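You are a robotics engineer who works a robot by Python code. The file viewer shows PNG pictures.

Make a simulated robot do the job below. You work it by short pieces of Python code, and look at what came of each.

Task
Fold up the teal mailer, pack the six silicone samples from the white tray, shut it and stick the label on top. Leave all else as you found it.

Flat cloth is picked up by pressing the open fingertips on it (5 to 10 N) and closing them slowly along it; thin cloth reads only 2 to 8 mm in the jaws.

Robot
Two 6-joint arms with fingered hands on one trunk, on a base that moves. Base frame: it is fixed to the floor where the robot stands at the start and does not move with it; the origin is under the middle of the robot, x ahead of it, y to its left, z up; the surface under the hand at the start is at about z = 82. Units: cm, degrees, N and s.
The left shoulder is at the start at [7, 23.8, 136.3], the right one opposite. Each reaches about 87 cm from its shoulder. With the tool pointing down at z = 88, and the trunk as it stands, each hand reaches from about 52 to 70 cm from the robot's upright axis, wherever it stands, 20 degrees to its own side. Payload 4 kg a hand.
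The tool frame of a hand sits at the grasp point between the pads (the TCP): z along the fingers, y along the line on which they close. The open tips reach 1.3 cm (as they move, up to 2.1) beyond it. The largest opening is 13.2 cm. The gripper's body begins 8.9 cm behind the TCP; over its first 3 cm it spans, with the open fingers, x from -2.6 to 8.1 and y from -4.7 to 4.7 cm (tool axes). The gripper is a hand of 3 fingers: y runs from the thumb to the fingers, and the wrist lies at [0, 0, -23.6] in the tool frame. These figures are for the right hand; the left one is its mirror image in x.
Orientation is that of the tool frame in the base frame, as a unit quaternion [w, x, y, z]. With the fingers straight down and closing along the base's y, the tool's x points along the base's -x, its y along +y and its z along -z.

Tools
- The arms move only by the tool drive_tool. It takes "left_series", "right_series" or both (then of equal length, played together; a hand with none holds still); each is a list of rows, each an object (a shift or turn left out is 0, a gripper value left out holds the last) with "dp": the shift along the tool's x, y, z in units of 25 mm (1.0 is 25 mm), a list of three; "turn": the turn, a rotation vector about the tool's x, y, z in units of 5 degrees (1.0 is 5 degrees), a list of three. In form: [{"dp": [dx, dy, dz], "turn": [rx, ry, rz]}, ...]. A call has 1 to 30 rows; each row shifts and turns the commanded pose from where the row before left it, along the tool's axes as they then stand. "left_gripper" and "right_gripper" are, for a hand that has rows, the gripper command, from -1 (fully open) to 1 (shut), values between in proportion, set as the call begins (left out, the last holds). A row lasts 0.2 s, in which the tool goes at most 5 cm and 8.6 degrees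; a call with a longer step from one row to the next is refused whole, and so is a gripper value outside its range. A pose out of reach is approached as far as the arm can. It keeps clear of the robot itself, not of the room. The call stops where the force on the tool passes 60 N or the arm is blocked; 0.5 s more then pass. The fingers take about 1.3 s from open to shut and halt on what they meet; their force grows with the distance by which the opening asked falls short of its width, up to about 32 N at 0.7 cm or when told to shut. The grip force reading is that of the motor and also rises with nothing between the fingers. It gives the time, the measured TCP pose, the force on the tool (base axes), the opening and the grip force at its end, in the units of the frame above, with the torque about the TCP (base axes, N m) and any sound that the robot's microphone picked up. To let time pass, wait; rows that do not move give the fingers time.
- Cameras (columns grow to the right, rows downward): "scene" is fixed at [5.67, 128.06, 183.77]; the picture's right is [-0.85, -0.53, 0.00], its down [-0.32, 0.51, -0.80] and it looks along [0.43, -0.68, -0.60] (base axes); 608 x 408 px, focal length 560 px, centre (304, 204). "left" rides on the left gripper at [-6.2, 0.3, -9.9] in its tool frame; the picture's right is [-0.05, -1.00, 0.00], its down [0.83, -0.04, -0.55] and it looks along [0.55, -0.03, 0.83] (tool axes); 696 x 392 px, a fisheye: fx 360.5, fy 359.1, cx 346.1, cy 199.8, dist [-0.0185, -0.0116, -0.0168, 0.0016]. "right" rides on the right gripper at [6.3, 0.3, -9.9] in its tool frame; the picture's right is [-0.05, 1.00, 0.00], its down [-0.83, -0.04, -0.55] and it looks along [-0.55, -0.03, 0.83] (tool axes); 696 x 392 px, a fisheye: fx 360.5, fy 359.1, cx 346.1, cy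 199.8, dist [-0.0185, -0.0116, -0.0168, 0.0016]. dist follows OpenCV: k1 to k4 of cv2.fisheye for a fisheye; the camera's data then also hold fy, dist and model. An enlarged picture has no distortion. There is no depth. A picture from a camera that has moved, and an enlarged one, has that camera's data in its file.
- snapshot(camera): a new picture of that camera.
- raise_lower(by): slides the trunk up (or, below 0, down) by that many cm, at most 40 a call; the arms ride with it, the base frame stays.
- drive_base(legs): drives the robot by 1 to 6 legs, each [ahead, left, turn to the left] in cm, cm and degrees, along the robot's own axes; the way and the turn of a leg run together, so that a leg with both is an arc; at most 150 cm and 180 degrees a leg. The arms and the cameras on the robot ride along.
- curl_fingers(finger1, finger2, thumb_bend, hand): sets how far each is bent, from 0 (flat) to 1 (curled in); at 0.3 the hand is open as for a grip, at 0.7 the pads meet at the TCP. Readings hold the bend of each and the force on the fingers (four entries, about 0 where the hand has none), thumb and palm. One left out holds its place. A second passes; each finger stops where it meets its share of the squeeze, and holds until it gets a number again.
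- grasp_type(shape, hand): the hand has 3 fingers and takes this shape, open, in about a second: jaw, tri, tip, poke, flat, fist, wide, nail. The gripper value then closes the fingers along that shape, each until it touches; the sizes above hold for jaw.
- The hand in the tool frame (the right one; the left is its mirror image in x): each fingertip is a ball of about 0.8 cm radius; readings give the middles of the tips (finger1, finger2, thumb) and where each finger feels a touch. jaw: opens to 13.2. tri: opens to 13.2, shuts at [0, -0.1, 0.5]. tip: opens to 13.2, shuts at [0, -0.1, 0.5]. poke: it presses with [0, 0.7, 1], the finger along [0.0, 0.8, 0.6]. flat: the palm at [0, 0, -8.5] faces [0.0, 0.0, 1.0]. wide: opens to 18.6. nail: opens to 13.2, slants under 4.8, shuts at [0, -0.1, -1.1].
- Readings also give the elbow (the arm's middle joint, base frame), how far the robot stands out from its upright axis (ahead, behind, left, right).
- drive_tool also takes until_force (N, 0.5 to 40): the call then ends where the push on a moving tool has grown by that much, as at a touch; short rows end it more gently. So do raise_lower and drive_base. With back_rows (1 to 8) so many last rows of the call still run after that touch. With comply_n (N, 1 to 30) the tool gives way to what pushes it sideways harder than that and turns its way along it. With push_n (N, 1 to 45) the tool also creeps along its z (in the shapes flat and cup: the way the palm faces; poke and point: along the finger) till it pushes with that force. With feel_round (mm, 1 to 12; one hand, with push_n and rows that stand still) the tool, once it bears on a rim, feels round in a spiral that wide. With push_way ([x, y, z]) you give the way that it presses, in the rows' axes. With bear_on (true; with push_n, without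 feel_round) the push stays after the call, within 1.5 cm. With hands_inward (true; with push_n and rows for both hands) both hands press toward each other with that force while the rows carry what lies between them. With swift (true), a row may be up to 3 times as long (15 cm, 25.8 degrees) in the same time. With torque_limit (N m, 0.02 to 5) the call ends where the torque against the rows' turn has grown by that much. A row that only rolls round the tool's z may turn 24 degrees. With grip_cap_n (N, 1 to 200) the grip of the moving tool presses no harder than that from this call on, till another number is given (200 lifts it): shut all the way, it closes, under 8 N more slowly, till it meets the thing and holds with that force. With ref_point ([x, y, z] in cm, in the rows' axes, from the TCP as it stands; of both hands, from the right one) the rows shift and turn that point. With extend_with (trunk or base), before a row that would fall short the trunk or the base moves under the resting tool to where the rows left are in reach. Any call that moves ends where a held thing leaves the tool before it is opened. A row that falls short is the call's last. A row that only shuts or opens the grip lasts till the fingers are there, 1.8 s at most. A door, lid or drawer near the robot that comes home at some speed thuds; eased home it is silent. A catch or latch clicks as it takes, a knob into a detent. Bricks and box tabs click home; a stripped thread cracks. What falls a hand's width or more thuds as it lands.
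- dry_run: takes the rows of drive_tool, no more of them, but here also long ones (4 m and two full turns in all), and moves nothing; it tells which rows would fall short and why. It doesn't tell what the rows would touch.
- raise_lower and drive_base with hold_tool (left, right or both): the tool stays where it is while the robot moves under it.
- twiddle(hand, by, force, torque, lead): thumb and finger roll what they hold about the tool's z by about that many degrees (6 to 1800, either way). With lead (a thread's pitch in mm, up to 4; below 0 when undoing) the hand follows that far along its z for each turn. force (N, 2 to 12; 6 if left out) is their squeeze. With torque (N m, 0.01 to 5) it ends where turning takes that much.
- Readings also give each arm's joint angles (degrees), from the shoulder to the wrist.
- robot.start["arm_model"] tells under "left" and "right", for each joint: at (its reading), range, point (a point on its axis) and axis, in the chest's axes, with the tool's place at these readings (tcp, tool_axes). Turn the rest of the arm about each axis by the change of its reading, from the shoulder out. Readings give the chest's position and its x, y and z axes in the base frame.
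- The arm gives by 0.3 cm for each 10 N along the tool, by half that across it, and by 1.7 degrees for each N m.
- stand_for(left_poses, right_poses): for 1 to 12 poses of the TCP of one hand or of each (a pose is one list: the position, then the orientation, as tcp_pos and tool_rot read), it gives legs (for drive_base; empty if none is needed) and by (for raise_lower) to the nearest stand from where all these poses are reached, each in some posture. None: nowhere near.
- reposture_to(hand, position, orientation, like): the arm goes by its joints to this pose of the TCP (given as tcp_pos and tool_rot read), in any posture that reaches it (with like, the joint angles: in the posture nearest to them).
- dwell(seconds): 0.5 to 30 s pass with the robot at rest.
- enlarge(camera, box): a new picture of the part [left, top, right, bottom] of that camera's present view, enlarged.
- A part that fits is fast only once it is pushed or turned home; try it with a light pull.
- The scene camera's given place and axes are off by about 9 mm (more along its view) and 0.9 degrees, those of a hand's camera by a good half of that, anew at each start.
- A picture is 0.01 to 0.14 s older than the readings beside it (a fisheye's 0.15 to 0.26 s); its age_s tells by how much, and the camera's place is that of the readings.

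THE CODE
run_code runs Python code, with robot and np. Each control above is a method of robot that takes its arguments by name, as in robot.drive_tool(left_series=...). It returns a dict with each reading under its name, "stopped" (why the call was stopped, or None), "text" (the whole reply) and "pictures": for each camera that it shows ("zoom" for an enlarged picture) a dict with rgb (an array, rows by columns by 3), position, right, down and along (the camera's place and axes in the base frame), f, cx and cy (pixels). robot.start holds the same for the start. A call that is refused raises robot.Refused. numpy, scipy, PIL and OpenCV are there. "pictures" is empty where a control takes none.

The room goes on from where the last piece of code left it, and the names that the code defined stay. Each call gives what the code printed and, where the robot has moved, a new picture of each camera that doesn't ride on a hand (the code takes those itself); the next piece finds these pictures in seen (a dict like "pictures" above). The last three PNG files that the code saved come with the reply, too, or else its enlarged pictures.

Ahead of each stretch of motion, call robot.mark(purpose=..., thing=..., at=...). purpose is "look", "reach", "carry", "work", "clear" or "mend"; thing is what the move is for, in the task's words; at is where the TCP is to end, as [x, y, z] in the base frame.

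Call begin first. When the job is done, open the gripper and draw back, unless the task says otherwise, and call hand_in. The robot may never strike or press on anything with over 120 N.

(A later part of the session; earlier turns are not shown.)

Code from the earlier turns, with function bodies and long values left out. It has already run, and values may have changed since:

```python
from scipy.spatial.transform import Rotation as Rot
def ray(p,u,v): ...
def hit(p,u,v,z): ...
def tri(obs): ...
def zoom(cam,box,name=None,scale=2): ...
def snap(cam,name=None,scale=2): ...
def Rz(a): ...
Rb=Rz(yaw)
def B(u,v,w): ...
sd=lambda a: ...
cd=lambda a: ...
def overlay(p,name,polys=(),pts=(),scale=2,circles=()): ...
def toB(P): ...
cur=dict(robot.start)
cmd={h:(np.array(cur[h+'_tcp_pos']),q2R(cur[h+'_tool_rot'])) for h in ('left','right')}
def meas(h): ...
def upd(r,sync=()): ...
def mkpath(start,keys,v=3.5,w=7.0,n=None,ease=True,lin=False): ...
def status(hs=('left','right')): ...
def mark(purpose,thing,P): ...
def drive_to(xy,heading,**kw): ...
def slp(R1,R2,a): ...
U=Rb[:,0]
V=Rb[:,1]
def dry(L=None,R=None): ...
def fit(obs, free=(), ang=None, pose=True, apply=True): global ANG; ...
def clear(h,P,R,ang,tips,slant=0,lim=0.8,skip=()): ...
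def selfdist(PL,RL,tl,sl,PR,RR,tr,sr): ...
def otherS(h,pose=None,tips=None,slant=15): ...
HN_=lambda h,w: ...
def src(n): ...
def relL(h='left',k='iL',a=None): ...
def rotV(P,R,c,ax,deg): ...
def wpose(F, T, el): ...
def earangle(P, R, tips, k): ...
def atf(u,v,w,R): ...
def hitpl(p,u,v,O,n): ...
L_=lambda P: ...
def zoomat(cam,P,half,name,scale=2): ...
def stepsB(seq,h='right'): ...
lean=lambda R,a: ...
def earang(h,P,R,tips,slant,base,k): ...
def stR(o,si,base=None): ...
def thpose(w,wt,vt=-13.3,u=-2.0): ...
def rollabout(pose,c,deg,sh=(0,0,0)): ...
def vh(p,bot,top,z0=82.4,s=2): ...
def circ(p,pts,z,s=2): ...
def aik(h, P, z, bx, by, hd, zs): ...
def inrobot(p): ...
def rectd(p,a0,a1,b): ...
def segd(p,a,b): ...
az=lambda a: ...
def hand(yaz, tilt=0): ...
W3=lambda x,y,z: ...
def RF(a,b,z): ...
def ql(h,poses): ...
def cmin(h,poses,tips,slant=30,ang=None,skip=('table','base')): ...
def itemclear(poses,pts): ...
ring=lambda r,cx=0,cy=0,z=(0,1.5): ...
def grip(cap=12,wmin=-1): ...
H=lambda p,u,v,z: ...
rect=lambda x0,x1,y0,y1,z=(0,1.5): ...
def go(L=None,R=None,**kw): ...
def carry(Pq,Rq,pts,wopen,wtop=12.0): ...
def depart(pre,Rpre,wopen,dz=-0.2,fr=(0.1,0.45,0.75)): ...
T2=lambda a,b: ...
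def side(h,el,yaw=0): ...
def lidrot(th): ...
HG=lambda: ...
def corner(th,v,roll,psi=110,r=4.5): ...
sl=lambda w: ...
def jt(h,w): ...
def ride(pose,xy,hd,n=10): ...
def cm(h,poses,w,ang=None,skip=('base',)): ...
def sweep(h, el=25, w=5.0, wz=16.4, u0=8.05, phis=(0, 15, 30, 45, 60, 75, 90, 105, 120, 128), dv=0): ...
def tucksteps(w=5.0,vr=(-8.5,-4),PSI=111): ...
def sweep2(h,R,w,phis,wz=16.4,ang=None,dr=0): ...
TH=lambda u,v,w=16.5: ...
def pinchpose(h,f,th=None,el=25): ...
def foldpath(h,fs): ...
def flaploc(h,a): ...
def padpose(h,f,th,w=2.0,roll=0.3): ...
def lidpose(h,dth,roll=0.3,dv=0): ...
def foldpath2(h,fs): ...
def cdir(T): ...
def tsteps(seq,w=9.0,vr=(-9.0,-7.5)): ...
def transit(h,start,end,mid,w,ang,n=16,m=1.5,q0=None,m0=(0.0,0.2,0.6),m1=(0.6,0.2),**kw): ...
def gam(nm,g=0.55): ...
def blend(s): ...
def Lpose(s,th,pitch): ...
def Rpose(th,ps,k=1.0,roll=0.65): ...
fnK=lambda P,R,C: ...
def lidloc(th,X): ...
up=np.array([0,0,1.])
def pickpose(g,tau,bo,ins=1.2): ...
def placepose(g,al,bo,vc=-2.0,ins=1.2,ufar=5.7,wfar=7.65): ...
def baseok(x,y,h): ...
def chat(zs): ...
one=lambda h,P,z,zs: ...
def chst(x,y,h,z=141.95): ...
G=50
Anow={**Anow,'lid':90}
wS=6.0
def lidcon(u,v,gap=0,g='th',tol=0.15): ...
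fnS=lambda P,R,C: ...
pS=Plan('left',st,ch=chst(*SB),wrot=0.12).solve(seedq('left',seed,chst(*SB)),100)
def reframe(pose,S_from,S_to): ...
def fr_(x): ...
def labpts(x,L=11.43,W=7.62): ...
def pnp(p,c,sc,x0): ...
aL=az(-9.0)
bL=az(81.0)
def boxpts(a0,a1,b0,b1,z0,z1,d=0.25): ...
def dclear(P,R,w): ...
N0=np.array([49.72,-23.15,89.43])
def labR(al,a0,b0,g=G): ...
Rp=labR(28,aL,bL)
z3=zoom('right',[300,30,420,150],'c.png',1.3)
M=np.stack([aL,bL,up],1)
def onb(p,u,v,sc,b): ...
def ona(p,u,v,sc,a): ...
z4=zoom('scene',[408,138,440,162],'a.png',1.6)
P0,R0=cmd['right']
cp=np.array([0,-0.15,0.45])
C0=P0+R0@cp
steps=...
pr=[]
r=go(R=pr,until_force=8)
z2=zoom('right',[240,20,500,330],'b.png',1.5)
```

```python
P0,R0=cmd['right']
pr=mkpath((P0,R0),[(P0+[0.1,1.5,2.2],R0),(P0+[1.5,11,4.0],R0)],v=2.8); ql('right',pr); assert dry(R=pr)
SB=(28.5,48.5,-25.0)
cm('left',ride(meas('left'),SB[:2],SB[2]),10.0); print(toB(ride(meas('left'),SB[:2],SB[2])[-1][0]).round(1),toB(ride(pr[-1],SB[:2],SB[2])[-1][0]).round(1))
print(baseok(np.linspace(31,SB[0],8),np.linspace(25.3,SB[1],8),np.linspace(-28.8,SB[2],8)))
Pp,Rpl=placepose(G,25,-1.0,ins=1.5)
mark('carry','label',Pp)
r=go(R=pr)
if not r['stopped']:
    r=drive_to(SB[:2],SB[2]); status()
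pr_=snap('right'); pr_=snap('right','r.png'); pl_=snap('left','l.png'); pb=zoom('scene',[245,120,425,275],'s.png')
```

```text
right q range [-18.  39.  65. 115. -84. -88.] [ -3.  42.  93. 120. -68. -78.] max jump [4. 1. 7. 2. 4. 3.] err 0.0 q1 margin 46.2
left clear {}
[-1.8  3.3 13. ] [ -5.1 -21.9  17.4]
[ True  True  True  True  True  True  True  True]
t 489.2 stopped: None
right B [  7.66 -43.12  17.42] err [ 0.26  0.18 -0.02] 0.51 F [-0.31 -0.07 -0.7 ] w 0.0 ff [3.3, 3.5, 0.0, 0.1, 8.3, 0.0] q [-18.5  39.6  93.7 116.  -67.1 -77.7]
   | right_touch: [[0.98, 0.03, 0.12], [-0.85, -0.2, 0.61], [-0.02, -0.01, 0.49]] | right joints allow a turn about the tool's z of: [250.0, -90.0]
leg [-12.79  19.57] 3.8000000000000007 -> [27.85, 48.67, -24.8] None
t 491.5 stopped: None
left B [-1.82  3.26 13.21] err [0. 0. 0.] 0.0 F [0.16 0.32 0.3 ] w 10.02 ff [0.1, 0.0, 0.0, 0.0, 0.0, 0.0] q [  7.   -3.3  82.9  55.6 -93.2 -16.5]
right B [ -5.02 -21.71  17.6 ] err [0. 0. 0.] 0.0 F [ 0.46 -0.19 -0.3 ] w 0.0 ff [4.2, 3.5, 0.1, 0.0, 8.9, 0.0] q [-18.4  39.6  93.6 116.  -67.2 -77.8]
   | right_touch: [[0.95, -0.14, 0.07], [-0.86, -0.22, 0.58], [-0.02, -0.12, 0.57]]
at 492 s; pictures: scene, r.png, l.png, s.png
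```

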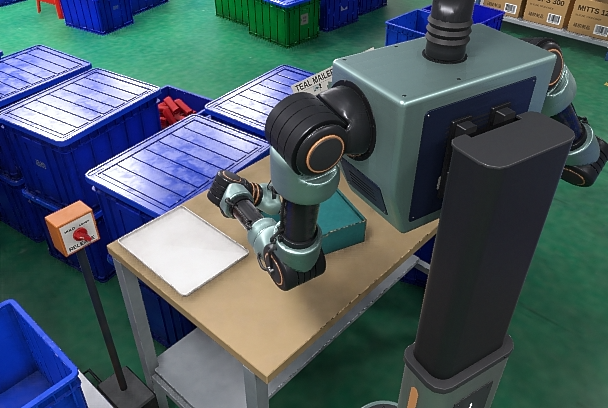

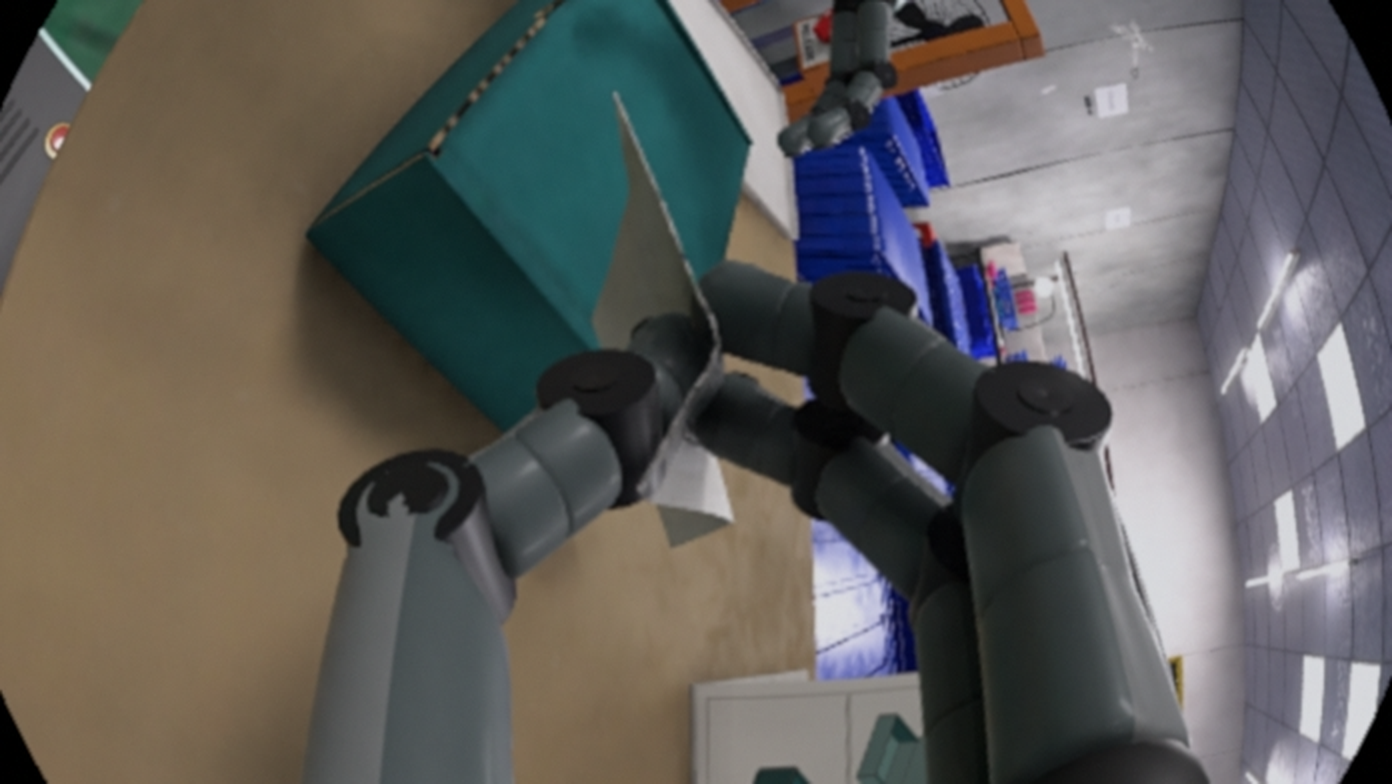

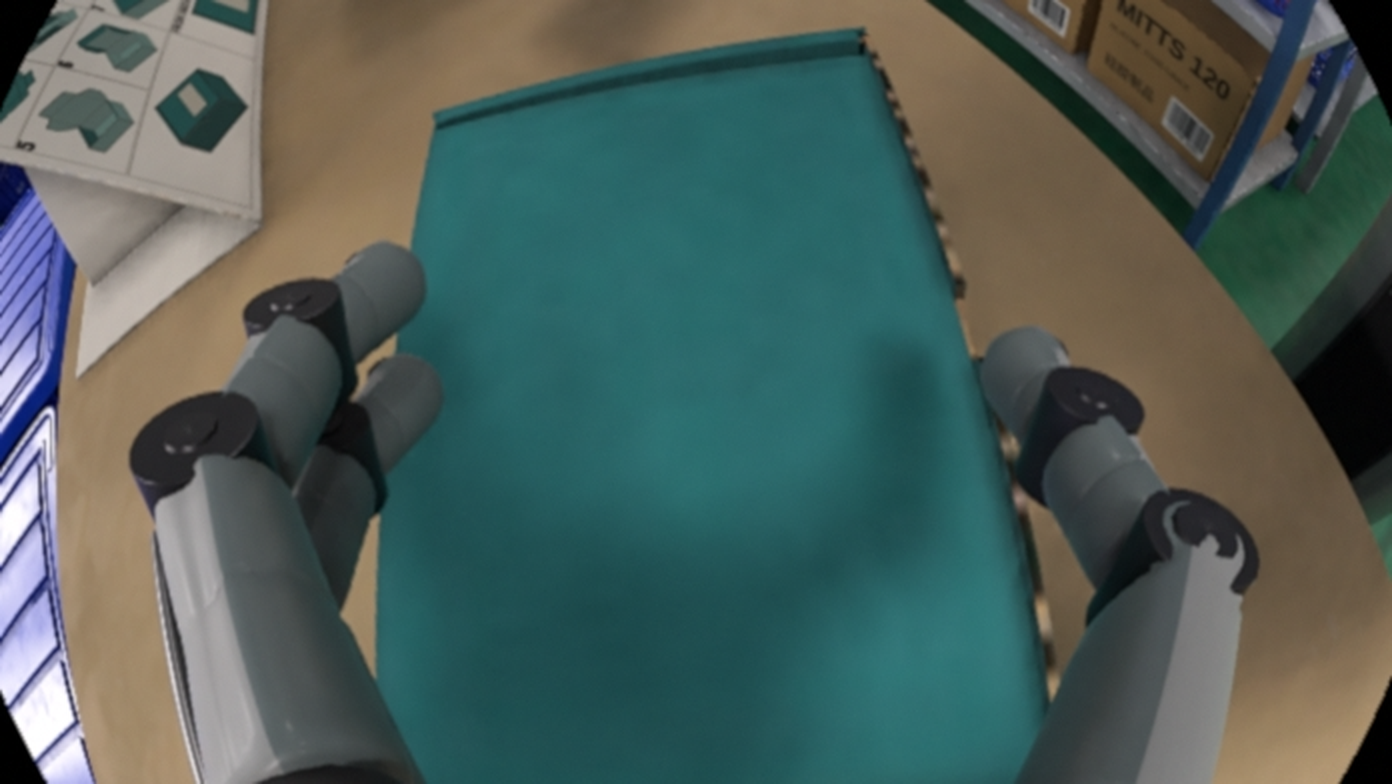

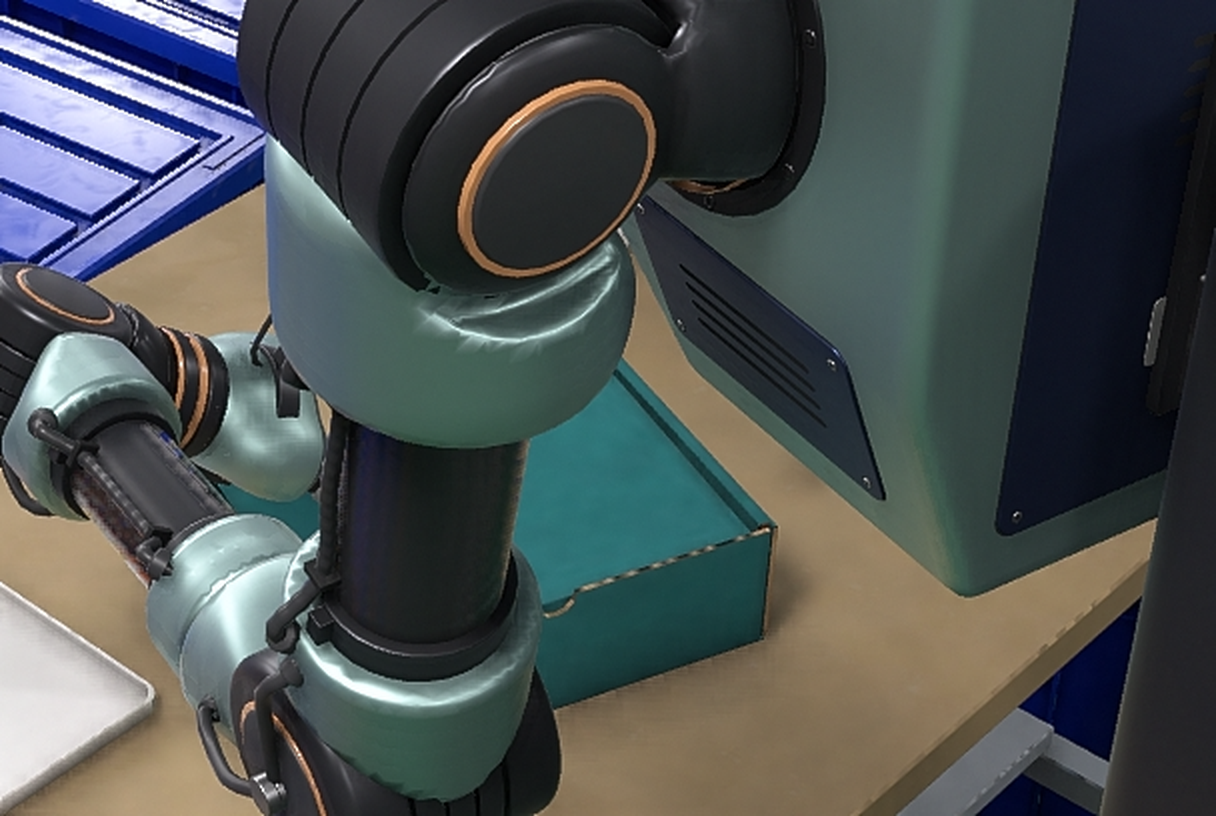

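```python
z2=zoom('right',[240,30,440,290],'b.png',1.5); gam('b.png')
obsA=[(pr_,307,236,2,'base',-8.2,-12.55,-0.1),(pr_,429,152,2,'oR',-8.2,-20.05,-0.1),(pr_,751,142,2,'oL',8.2,20.05,-0.1),(pl_,434,113,2,'oR',8.2,-20.05,-0.1),(pl_,863,29,2,'oR',-8.2,-20.05,-0.1),(pb,763,637,2,'base',-8.2,-12.55,-0.1),(pb,776,526,2,'oR',-8.2,-20.05,-0.1)]
a8=fit(obsA,(),ang=Anow,apply=False)
```

```text
dpose [ 0.07 -0.04 -0.16] {} res [0.2  0.04 0.42 0.16 0.14 0.16 0.2 ]
at 492 s; pictures: b.png
```

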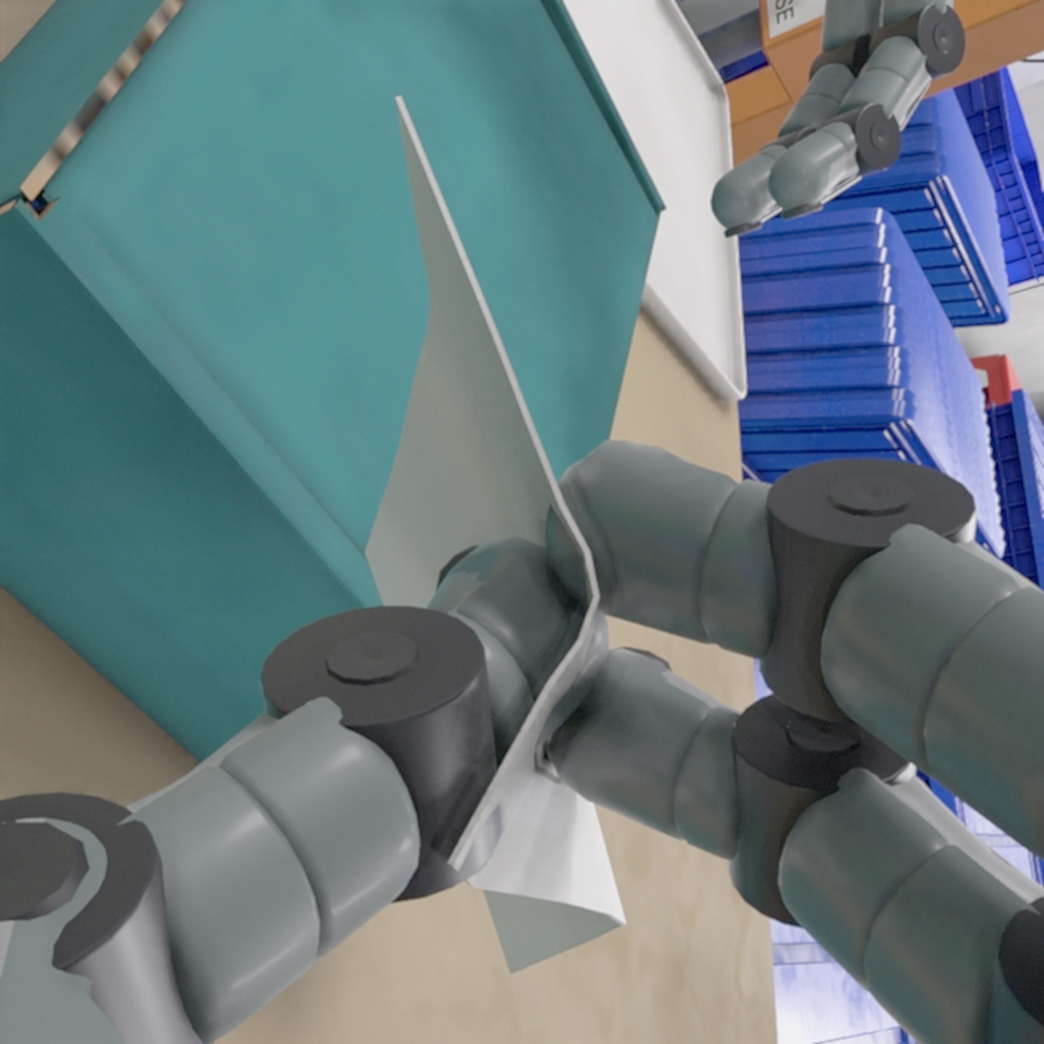

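```python
P,R=meas('right'); C=P+R@np.array([0,-0.05,0.42]); cam=z2['position']
rays={k:ray(z2,u/1.5,v/1.5) for k,(u,v) in dict(nl=(400,98),ml=(431,305),fl=(367,553),nr=(455,865),mr=(622,922),fr=(512,972)).items()}
def ond(k,Q,d,far=True):
    r=rays[k]; b=(Q-cam)@r; c=b*b-((Q-cam)@(Q-cam)-d*d); return cam+r*(b+(1 if far else -1)*np.sqrt(max(c,0)))
for ch in (10.0,10.4,10.8):
    fl=ond('fl',C,ch); fr_1=ond('fr',fl,7.55,True); fr_2=ond('fr',fl,7.55,False)
    print(ch,'fl',toB(fl).round(1),'fr',toB(fr_1).round(1),round(np.linalg.norm(fr_1-C),1),toB(fr_2).round(1),round(np.linalg.norm(fr_2-C),1))
for ch in (8.6,9.0,9.4,9.8): print(ch,'fr',toB(ond('fr',C,ch)).round(1))
print('pinch',toB(C).round(1),'nl',toB(ond('nl',C,5.1)).round(1),toB(ond('nl',C,5.1,False)).round(1),'nr',toB(ond('nr',C,2.9)).round(1),toB(ond('nr',C,2.9,False)).round(1),'mr',[toB(ond('mr',C,d)).round(1) for d in (5,6,7)])
print((Rb.T@R).T.round(2),(Rb.T@Rpl).T.round(2),toB(Pp))
```

```text
10.0 fl [ -1.6 -15.   10.5] fr [  4.4 -19.6  10.8] 11.6 [  1.  -21.5  13.2] 7.3
10.4 fl [ -1.4 -14.7  10.2] fr [  4.3 -19.6  10.9] 11.5 [  1.7 -21.1  12.8] 8.1
10.8 fl [ -1.2 -14.5  10. ] fr [  4.1 -19.7  11. ] 11.2 [  2.5 -20.7  12.2] 9.1
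8.6 fr [  2.1 -20.9  12.5]
9.0 fr [  2.4 -20.7  12.3]
9.4 fr [  2.7 -20.5  12. ]
9.8 fr [  3.  -20.4  11.8]
pinch [ -5.  -21.3  17.4] nl [ -8.8 -18.   17. ] [ -9.9 -21.3  18.7] nr [ -3.4 -22.8  15.4] [ -5.4 -24.2  17. ] mr [array([ -0.3, -21.7,  15.6]), array([  0.6, -21.2,  15.1]), array([  1.4, -20.6,  14.6])]
[[-0.88  0.3   0.36]
 [ 0.43  0.2   0.88]
 [ 0.19  0.93 -0.3 ]] [[-0.69  0.64  0.32]
 [ 0.42  0.    0.91]
 [ 0.58  0.77 -0.27]] [-3.72 -3.34 12.04]
at 492 s; pictures: none, as the robot has not moved
```

```python
P,R=meas('right'); cp=np.array([0,-0.05,0.42])
LP={'fl':ond('fl',C,10.8),'fr':ond('fr',C,9.3),'nl':ond('nl',C,5.1),'nr':ond('nr',C,2.9,False),'mr':ond('mr',C,6.5)}
LT={k:R.T@(X-P) for k,X in LP.items()}
Rh=labR(27,U,V); Rh=Rot.from_rotvec(np.radians(5)*(U*cd(27)-up*sd(27))).as_matrix()@Rh
rel={k:Rb.T@(Rh@(t-cp)) for k,t in LT.items()}; print({k:v.round(1) for k,v in rel.items()})
Ch=B(5.7-rel['fl'][0],-3.2,7.6+1.6-rel['fl'][2]); hovR=(Ch-Rh@cp,Rh); print(toB(Ch))
pr=mkpath(cmd['right'],[hovR],v=2.2,w=4); n=len(pr); ql('right',pr); cm('right',pr,0.0)
Rl=pS.poses[0][1]; thL=np.array(jt('left',wS)[2]); hovL=(B(8.0,3.5,12.0)-Rl@thL,Rl)
pl=mkpath(cmd['left'],[hovL],n=n-3); pl+= [pl[-1]]*3; ql('left',pl); cm('left',pl,[10,9,8,7]+[6]*(n-4))
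for (Pl_,Rl_),(Pr_,Rr_) in zip(pl,pr):
    S=otherS('left',(Pl_,Rl_),jt('left',8),sl(8)); X=np.array([Pr_+Rr_@t for t in LT.values()]+[Pr_+Rr_@(LT['nl']+LT['fl'])/2])
    print(round(float((np.linalg.norm(S[:,None,:3]-X[None],axis=-1)-S[:,3:]).min()),1),round(min(toB(x)[2] for x in X),1),selfdist(Pl_,Rl_,jt('left',8),sl(8),Pr_,Rr_,jt('right',0),38)[0],end=' | ')
print(dry(L=pl,R=pr))
```

```text
{'fl': array([ 6.6,  5. , -6.9]), 'fr': array([ 7.2, -2.4, -5.4]), 'nl': array([-1.9,  4.7, -0.1]), 'nr': array([-1.6, -2.3, -0.6]), 'mr': array([ 5.5, -2.1, -2.6])}
[-0.94 -3.2  16.12]
right q range [-23.  -4.  95.  76. -66. -76.] [-18.  38. 105. 114. -47. -63.] max jump [1. 6. 2. 5. 3. 3.] err 0.0 q1 margin 3.4
right clear {}
left q range [ 10.  -3.  28.  56. -93. -37.] [ 42.  -3.  79.  58. -83. -17.] max jump [ 7.  0. 11.  1.  3.  5.] err 0.01 q1 margin 4.5
left clear {}
15.8 10.0 21.8 | 14.8 9.9 20.67 | 12.9 9.8 19.0 | 10.9 9.7 17.48 | 9.2 9.6 16.32 | 7.7 9.5 15.05 | 6.1 9.4 13.52 | 4.3 9.3 11.62 | 3.1 9.2 10.25 | 2.6 9.2 9.63 | True
at 492 s; pictures: scene
```

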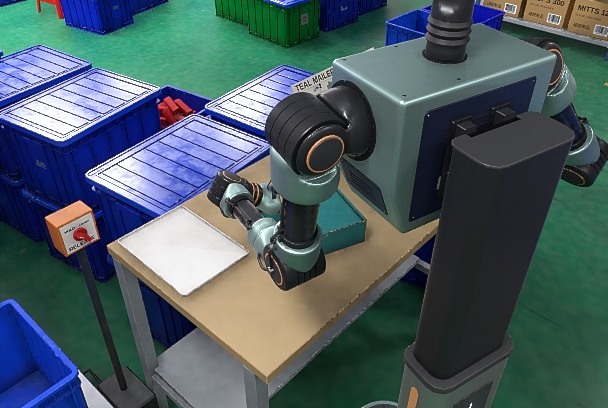

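```python
hovR=(hovR[0]+[0,0,0.6],Rh); hovL=(B(7.3,3.6,12.2)-Rl@thL,Rl)
pr=mkpath(cmd['right'],[hovR],v=2.2,w=4); n=len(pr); pl=mkpath(cmd['left'],[hovL],n=n-2); pl+=[pl[-1]]*2
assert dry(L=pl,R=pr)
mark('carry','label',hovR[0])
r=go(L=pl,R=pr,lg=1-wS/6.6)
pr_=snap('right'); pr_=snap('right','r.png'); pl_=snap('left','l.png'); pb=zoom('scene',[245,150,385,275],'s.png')
```

```text
t 494.3 stopped: None
left B [11.03  3.38 13.39] err [ 0.06  0.06 -0.1 ] 0.13 F [-0.35 -0.78 -1.1 ] w 5.94 ff [0.1, 0.0, 0.0, 0.1, 0.1, 0.1] q [ 36.9  -3.1  38.7  57.7 -85.2 -32.9]
right B [-1.14 -3.48 16.82] err [ 0.03  0.05 -0.05] 0.2 F [-0.37  0.83 -0.2 ] w 0.0 ff [4.0, 3.9, 0.0, 0.0, 8.6, 0.0] q [-23.3  -3.5 106.1  75.2 -47.  -63.2]
   | right_touch: [[1.01, -0.09, 0.09], [-0.86, -0.22, 0.63], [0.01, -0.11, 0.47]] | left joints allow a turn about the tool's z of: [140.0, -200.0] | right joints allow a turn about the tool's z of: [230.0, -110.0]
at 494 s; pictures: scene, r.png, l.png, s.png
```

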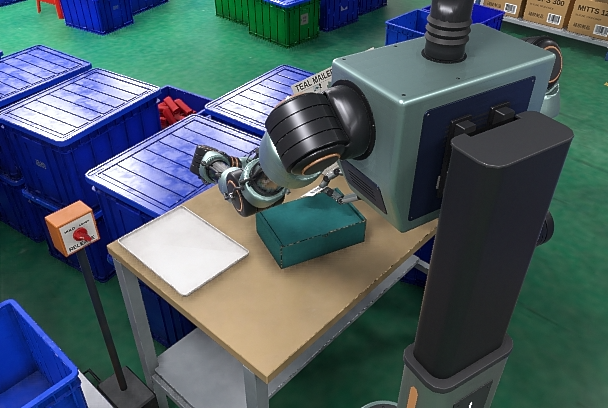

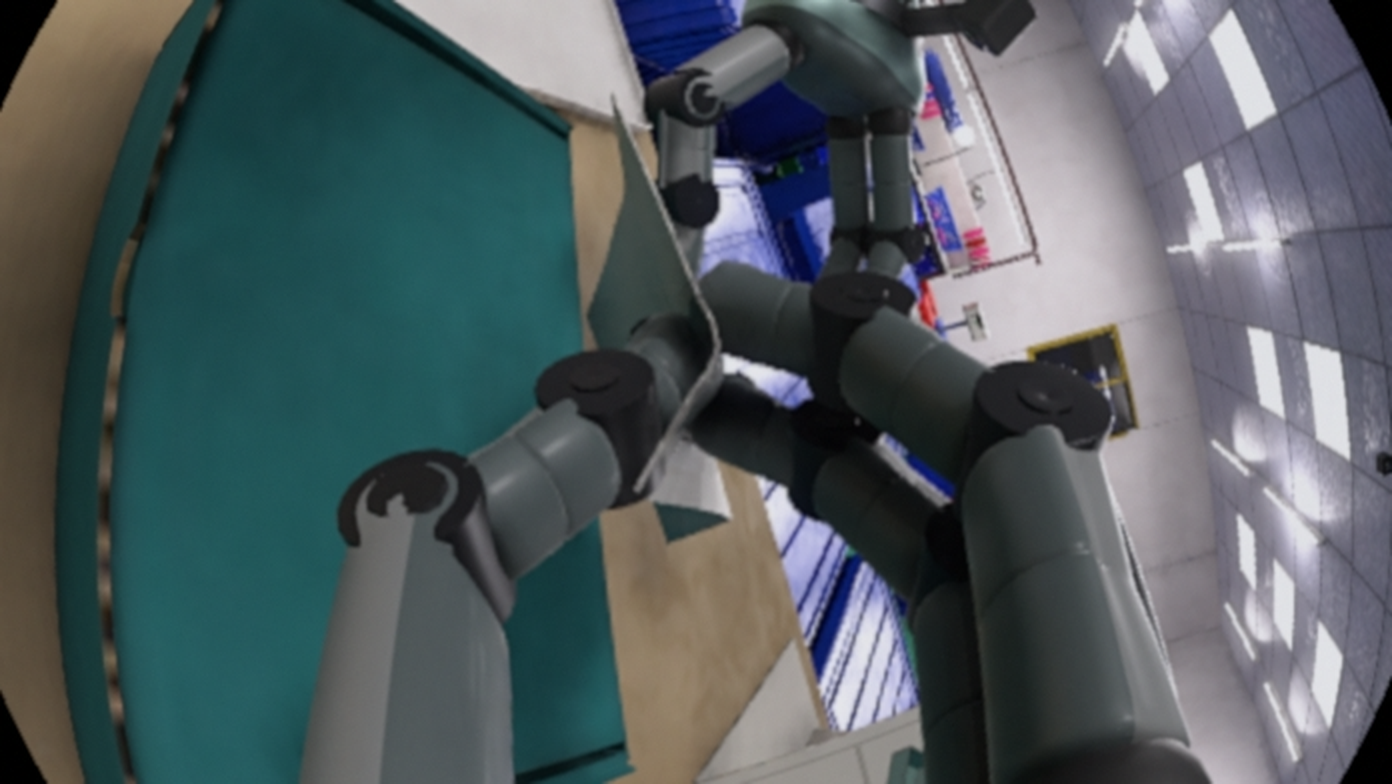

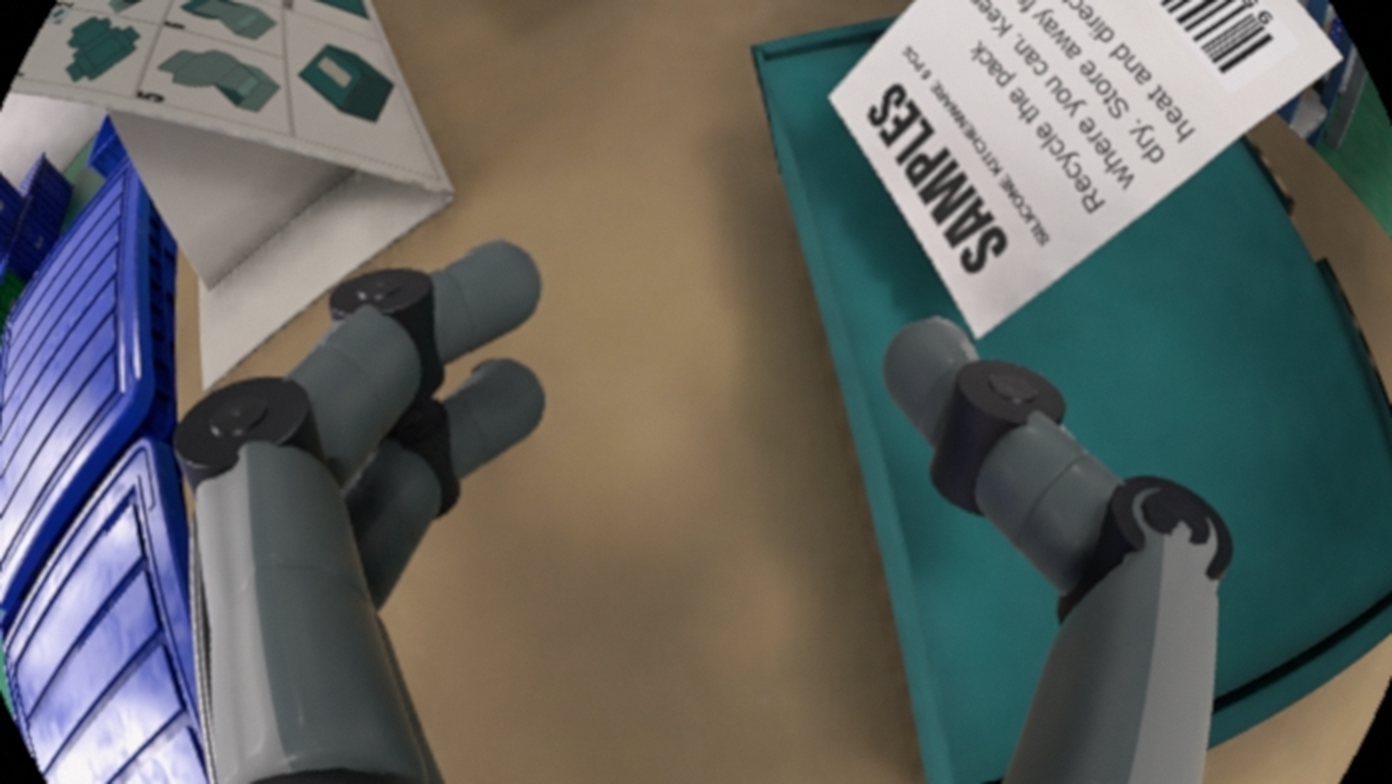

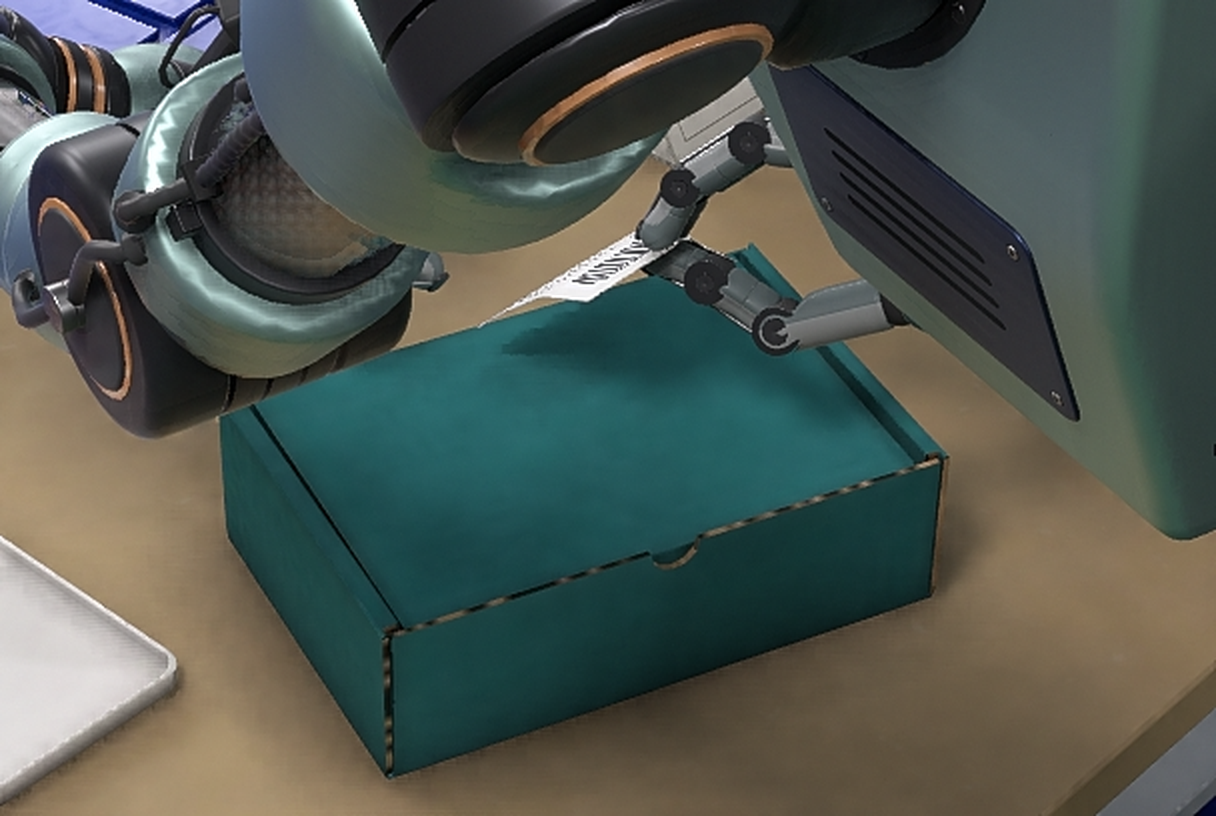

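```python
ob={'fl':[(pr_,588,316),(pl_,978,339),(pb,476,328)],'fr':[(pr_,668,543),(pl_,829,96)],'nl':[(pr_,613,96),(pl_,1343,57),(pb,588,302)],'nr':[(pr_,638,488),(pb,756,336)]}
LW={}
for k,o in ob.items():
    X,res=tri([(p,u/2,v/2) for p,u,v in o]); LW[k]=X; print(k,toB(X).round(2),np.round(res,2))
P,R=meas('right'); C=P+R@cp; print('pinch',toB(C).round(2),{k:round(float(np.linalg.norm(X-C)),2) for k,X in LW.items()},np.linalg.norm(LW['fl']-LW['fr']).round(2),np.linalg.norm(LW['fl']-LW['nl']).round(2))
obsB=[(pb,390,778,2,'base',-8.2,12.55,-0.1),(pb,934,595,2,'base',-8.2,-12.55,-0.1),(pb,227,536,2,'base',8.2,12.55,-0.1),(pb,753,244,2,'oR',8.2,-20.05,-0.1),(pl_,752,46,2,'oR',8.2,-20.05,-0.1),(pr_,571,126,2,'oL',8.2,20.05,-0.1),(pr_,634,769,2,'oR',8.2,-20.05,-0.1)]
a8=fit(obsB,(),ang=Anow,apply=False)
```

```text
fl [5.6  2.09 9.7 ] [0.1  0.08 0.09]
fr [ 7.1  -5.17 10.9 ] [0.09 0.09]
nl [-3.21  1.42 16.74] [0.07 0.04 0.07]
nr [-4.78 -5.16 15.81] [1.53 1.53]
pinch [-0.91 -3.15 16.68] {'fl': 10.89, 'fr': 10.08, 'nl': 5.12, 'nr': 4.44} 7.51 11.29
dpose [ 0.05 -0.04  0.24] {} res [0.12 0.12 0.14 0.19 0.13 0.16 0.24]
at 494 s; pictures: none, as the robot has not moved
```

```python
def Rlay(al,roll,yaw):
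    R=Rot.from_rotvec(np.radians(roll)*(U*cd(al)-up*sd(al))).as_matrix()@labR(al,U,V); return Rz(yaw)@R
lay=[((-0.95,-3.15,16.3),27,5,-0.8),((-1.05,-3.12,15.5),27,5,-2.5),((-1.2,-3.1,14.6),27,5,-4),((-1.8,-3.1,13.7),28,4.5,-4),((-2.45,-3.1,12.8),30,3,-4),((-3.0,-3.1,11.9),32.5,1.5,-4),((-3.3,-3.1,11.35),34,0.3,-4),((-3.4,-3.1,11.15),34.5,0,-4)]
pr=[(B(*c)-Rlay(*o)@cp,Rlay(*o)) for c,*o in lay]
tR=cur['right_fingertips']
o=ql('right',pr); print(o[:,7].round(1)); print([clear('right',P,R,Anow,tR,38,2.0) for P,R in pr[-3:]]); print(dry(R=pr))
P,R=meas('right'); S=otherS('right',(P,R),tR,38); overlay(pb,'s.png',circles=[(s[:3],s[3]) for s in S[20:30]])
```

```text
right q range [-25.  -6. 102.  67. -46. -69.] [-23.  -4. 105.  77. -43. -59.] max jump [1. 1. 1. 4. 2. 4.] err 0.0 q1 margin 1.0
[2.9 1.9 1.  1.1 1.2 1.2 1.3 1.4]
[{'F': ('thPIP', 1.78), 'lid': ('thPIP', 1.81), 'tuck': ('thPIP', 1.91)}, {'F': ('thPIP', 1.42), 'lid': ('thPIP', 1.46), 'tuck': ('thPIP', 1.55)}, {'F': ('thPIP', 1.28), 'lid': ('thm', 1.32), 'tuck': ('thPIP', 1.42)}]
True
at 494 s; pictures: scene, s.png
```

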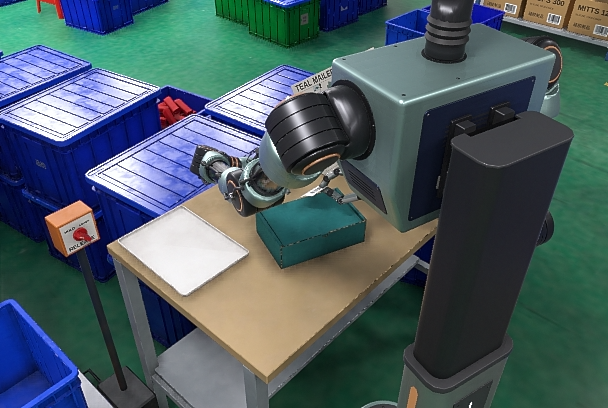

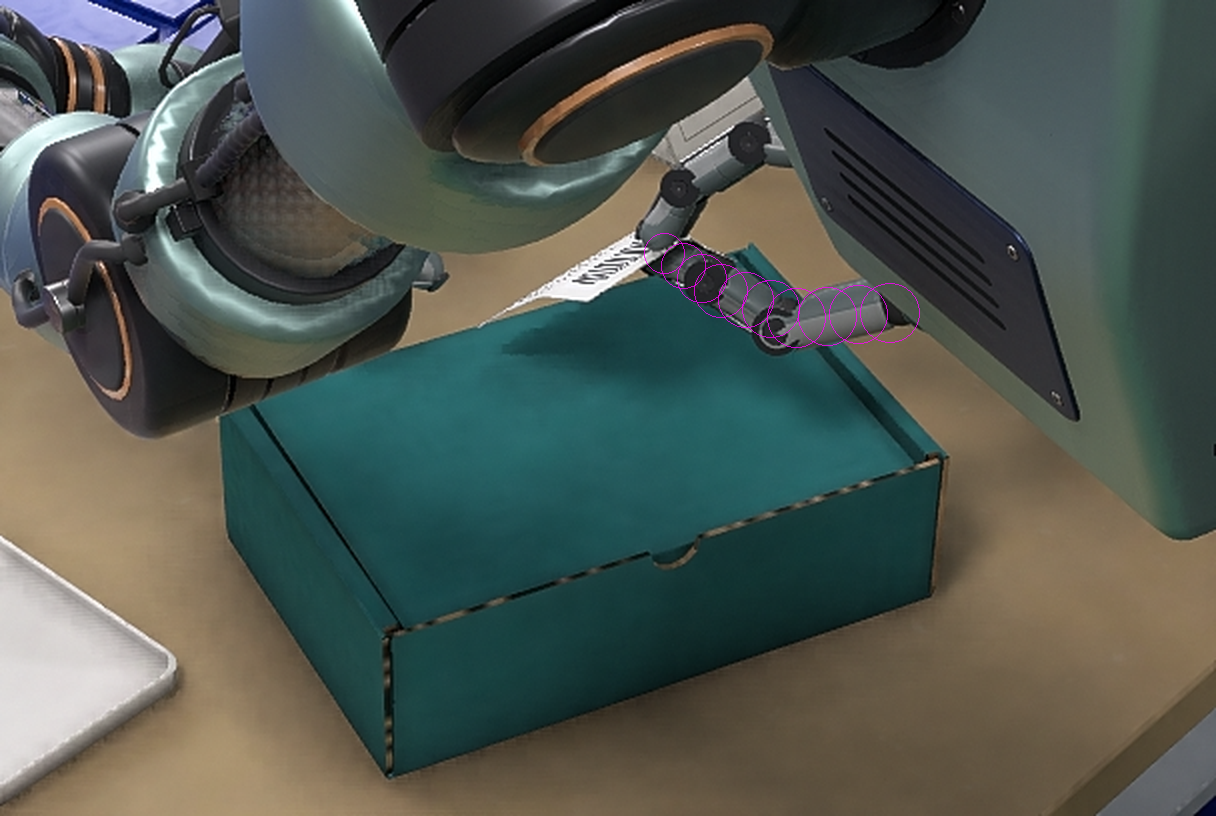

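```python
mark('carry','label',pr[-1][0])
r=go(R=pr)
tgt=[([B(5.7,1.8,7.55),B(5.7,-5.85,7.55),B(-5.7,-5.85,7.3),B(-5.7,1.8,7.3),B(5.7,1.8,7.55)],(255,255,0,220))]
pr_=snap('right'); pr_=snap('right'); overlay(pr_,'r.png',tgt); pl_=snap('left'); overlay(pl_,'l.png',tgt); pb=zoom('scene',[270,165,370,250]); overlay(pb,'s.png',tgt)
```

```text
t 496.4 stopped: None
right B [-3.42 -3.34 11.35] err [0.2  0.07 0.01] 0.17 F [ 0.2  -0.35  0.2 ] w 0.0 ff [3.9, 4.0, 0.1, 0.1, 8.7, 0.0] q [-25.3  -5.5 102.8  67.3 -45.9 -59.2]
   | right_touch: [[1.02, -0.1, 0.03], [-0.92, -0.23, 0.58], [-0.05, -0.08, 0.58]] | right joints allow a turn about the tool's z of: [230.0, -110.0]
at 496 s; pictures: scene, r.png, l.png, s.png
```

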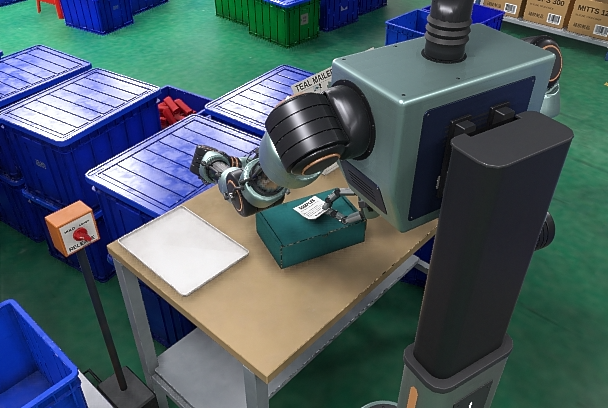

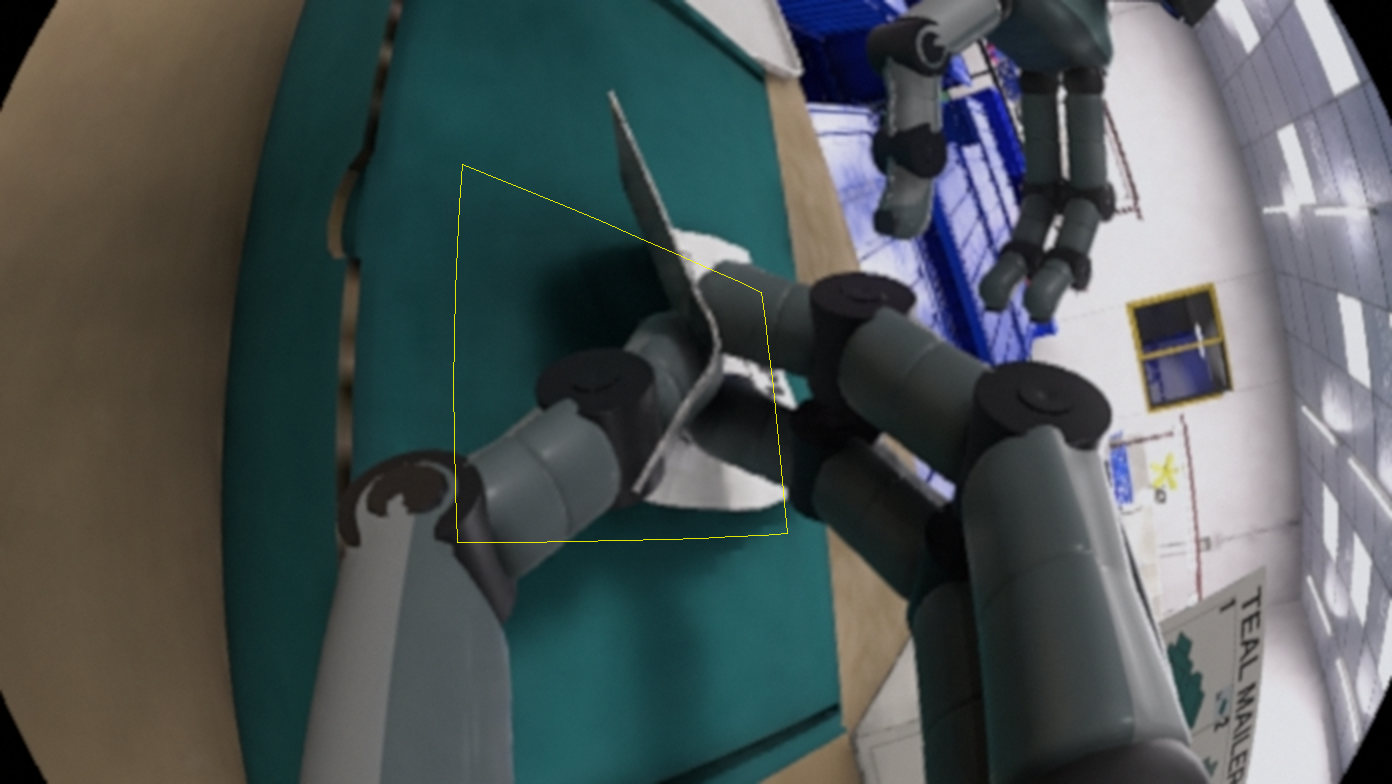

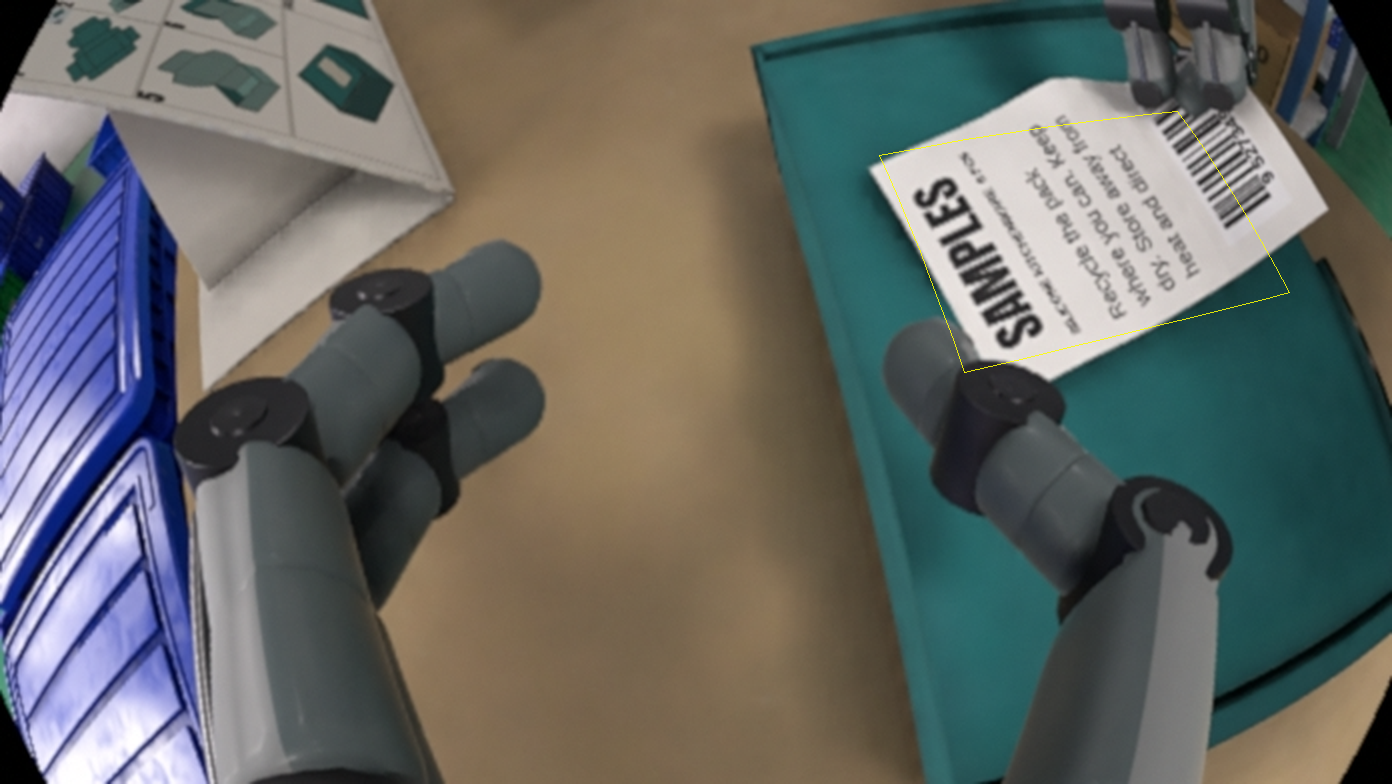

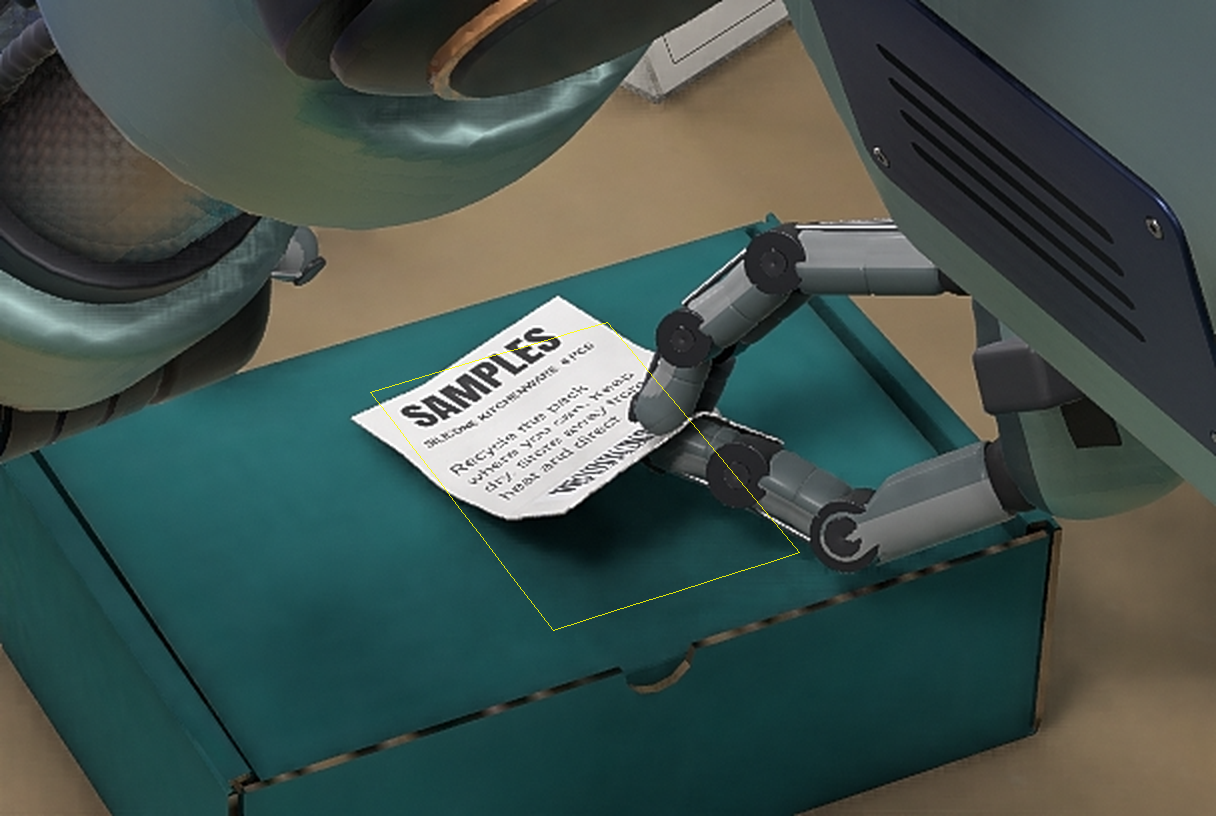

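```python
ob={'fl':[(pb,351,417),(pr_,748,252)],'fr':[(pb,558,296),(pl_,869,168)],'nl':[(pr_,611,92),(pl_,1327,209),(pb,565,513)]}
for k,o in ob.items():
    X,res=tri([(p,u/2,v/2) for p,u,v in o]); LW[k]=X; print(k,toB(X).round(2),np.round(res,2))
print('on lid: fl',toB(hit(pb,351/2,417/2,82.12+7.65)).round(2),'left edge',[toB(hit(pb,u/2,v/2,82.12+7.6)).round(2) for u,v in ((400,458),(440,490))],[toB(hit(pl_,u/2,v/2,82.12+7.6)).round(2) for u,v in ((1057,380),(1120,345))])
P,R=meas('right'); print(toB(P+R@cp).round(2))
for yw in (-8,-10,-12):
    c=B(-3.5,-3.3,11.15); R2=Rlay(34.5,0,yw); ql('right',[(c-R2@cp,R2)]); print(yw,dry(R=mkpath(cmd['right'],[(c-R2@cp,R2)],n=3)))
```

```text
fl [4.77 2.88 7.7 ] [0.04 0.04]
fr [ 6.38 -4.56  8.49] [0.03 0.03]
nl [-5.47  1.51 11.19] [0.11 0.06 0.09]
on lid: fl [4.78 2.87 7.65] left edge [array([2.54, 2.42, 7.6 ]), array([0.76, 2.04, 7.6 ])] [array([3.44, 2.63, 7.6 ]), array([1.33, 2.14, 7.6 ])]
[-3.2  -3.03 11.16]
right q range [-27.  -8. 104.  66. -42. -59.] [-27.  -8. 104.  66. -42. -59.] max jump [2. 2. 1. 1. 4. 0.] err 0.0 q1 margin -0.7
-8 True
right q range [-28.  -9. 104.  65. -41. -59.] [-28.  -9. 104.  65. -41. -59.] max jump [3. 4. 1. 2. 5. 0.] err 0.0 q1 margin -2.0
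-10 True
right q range [-29. -10. 104.  65. -39. -59.] [-29. -10. 104.  65. -39. -59.] max jump [4. 5. 2. 3. 7. 0.] err 0.0 q1 margin -3.4
-12 True
at 496 s; pictures: scene
```

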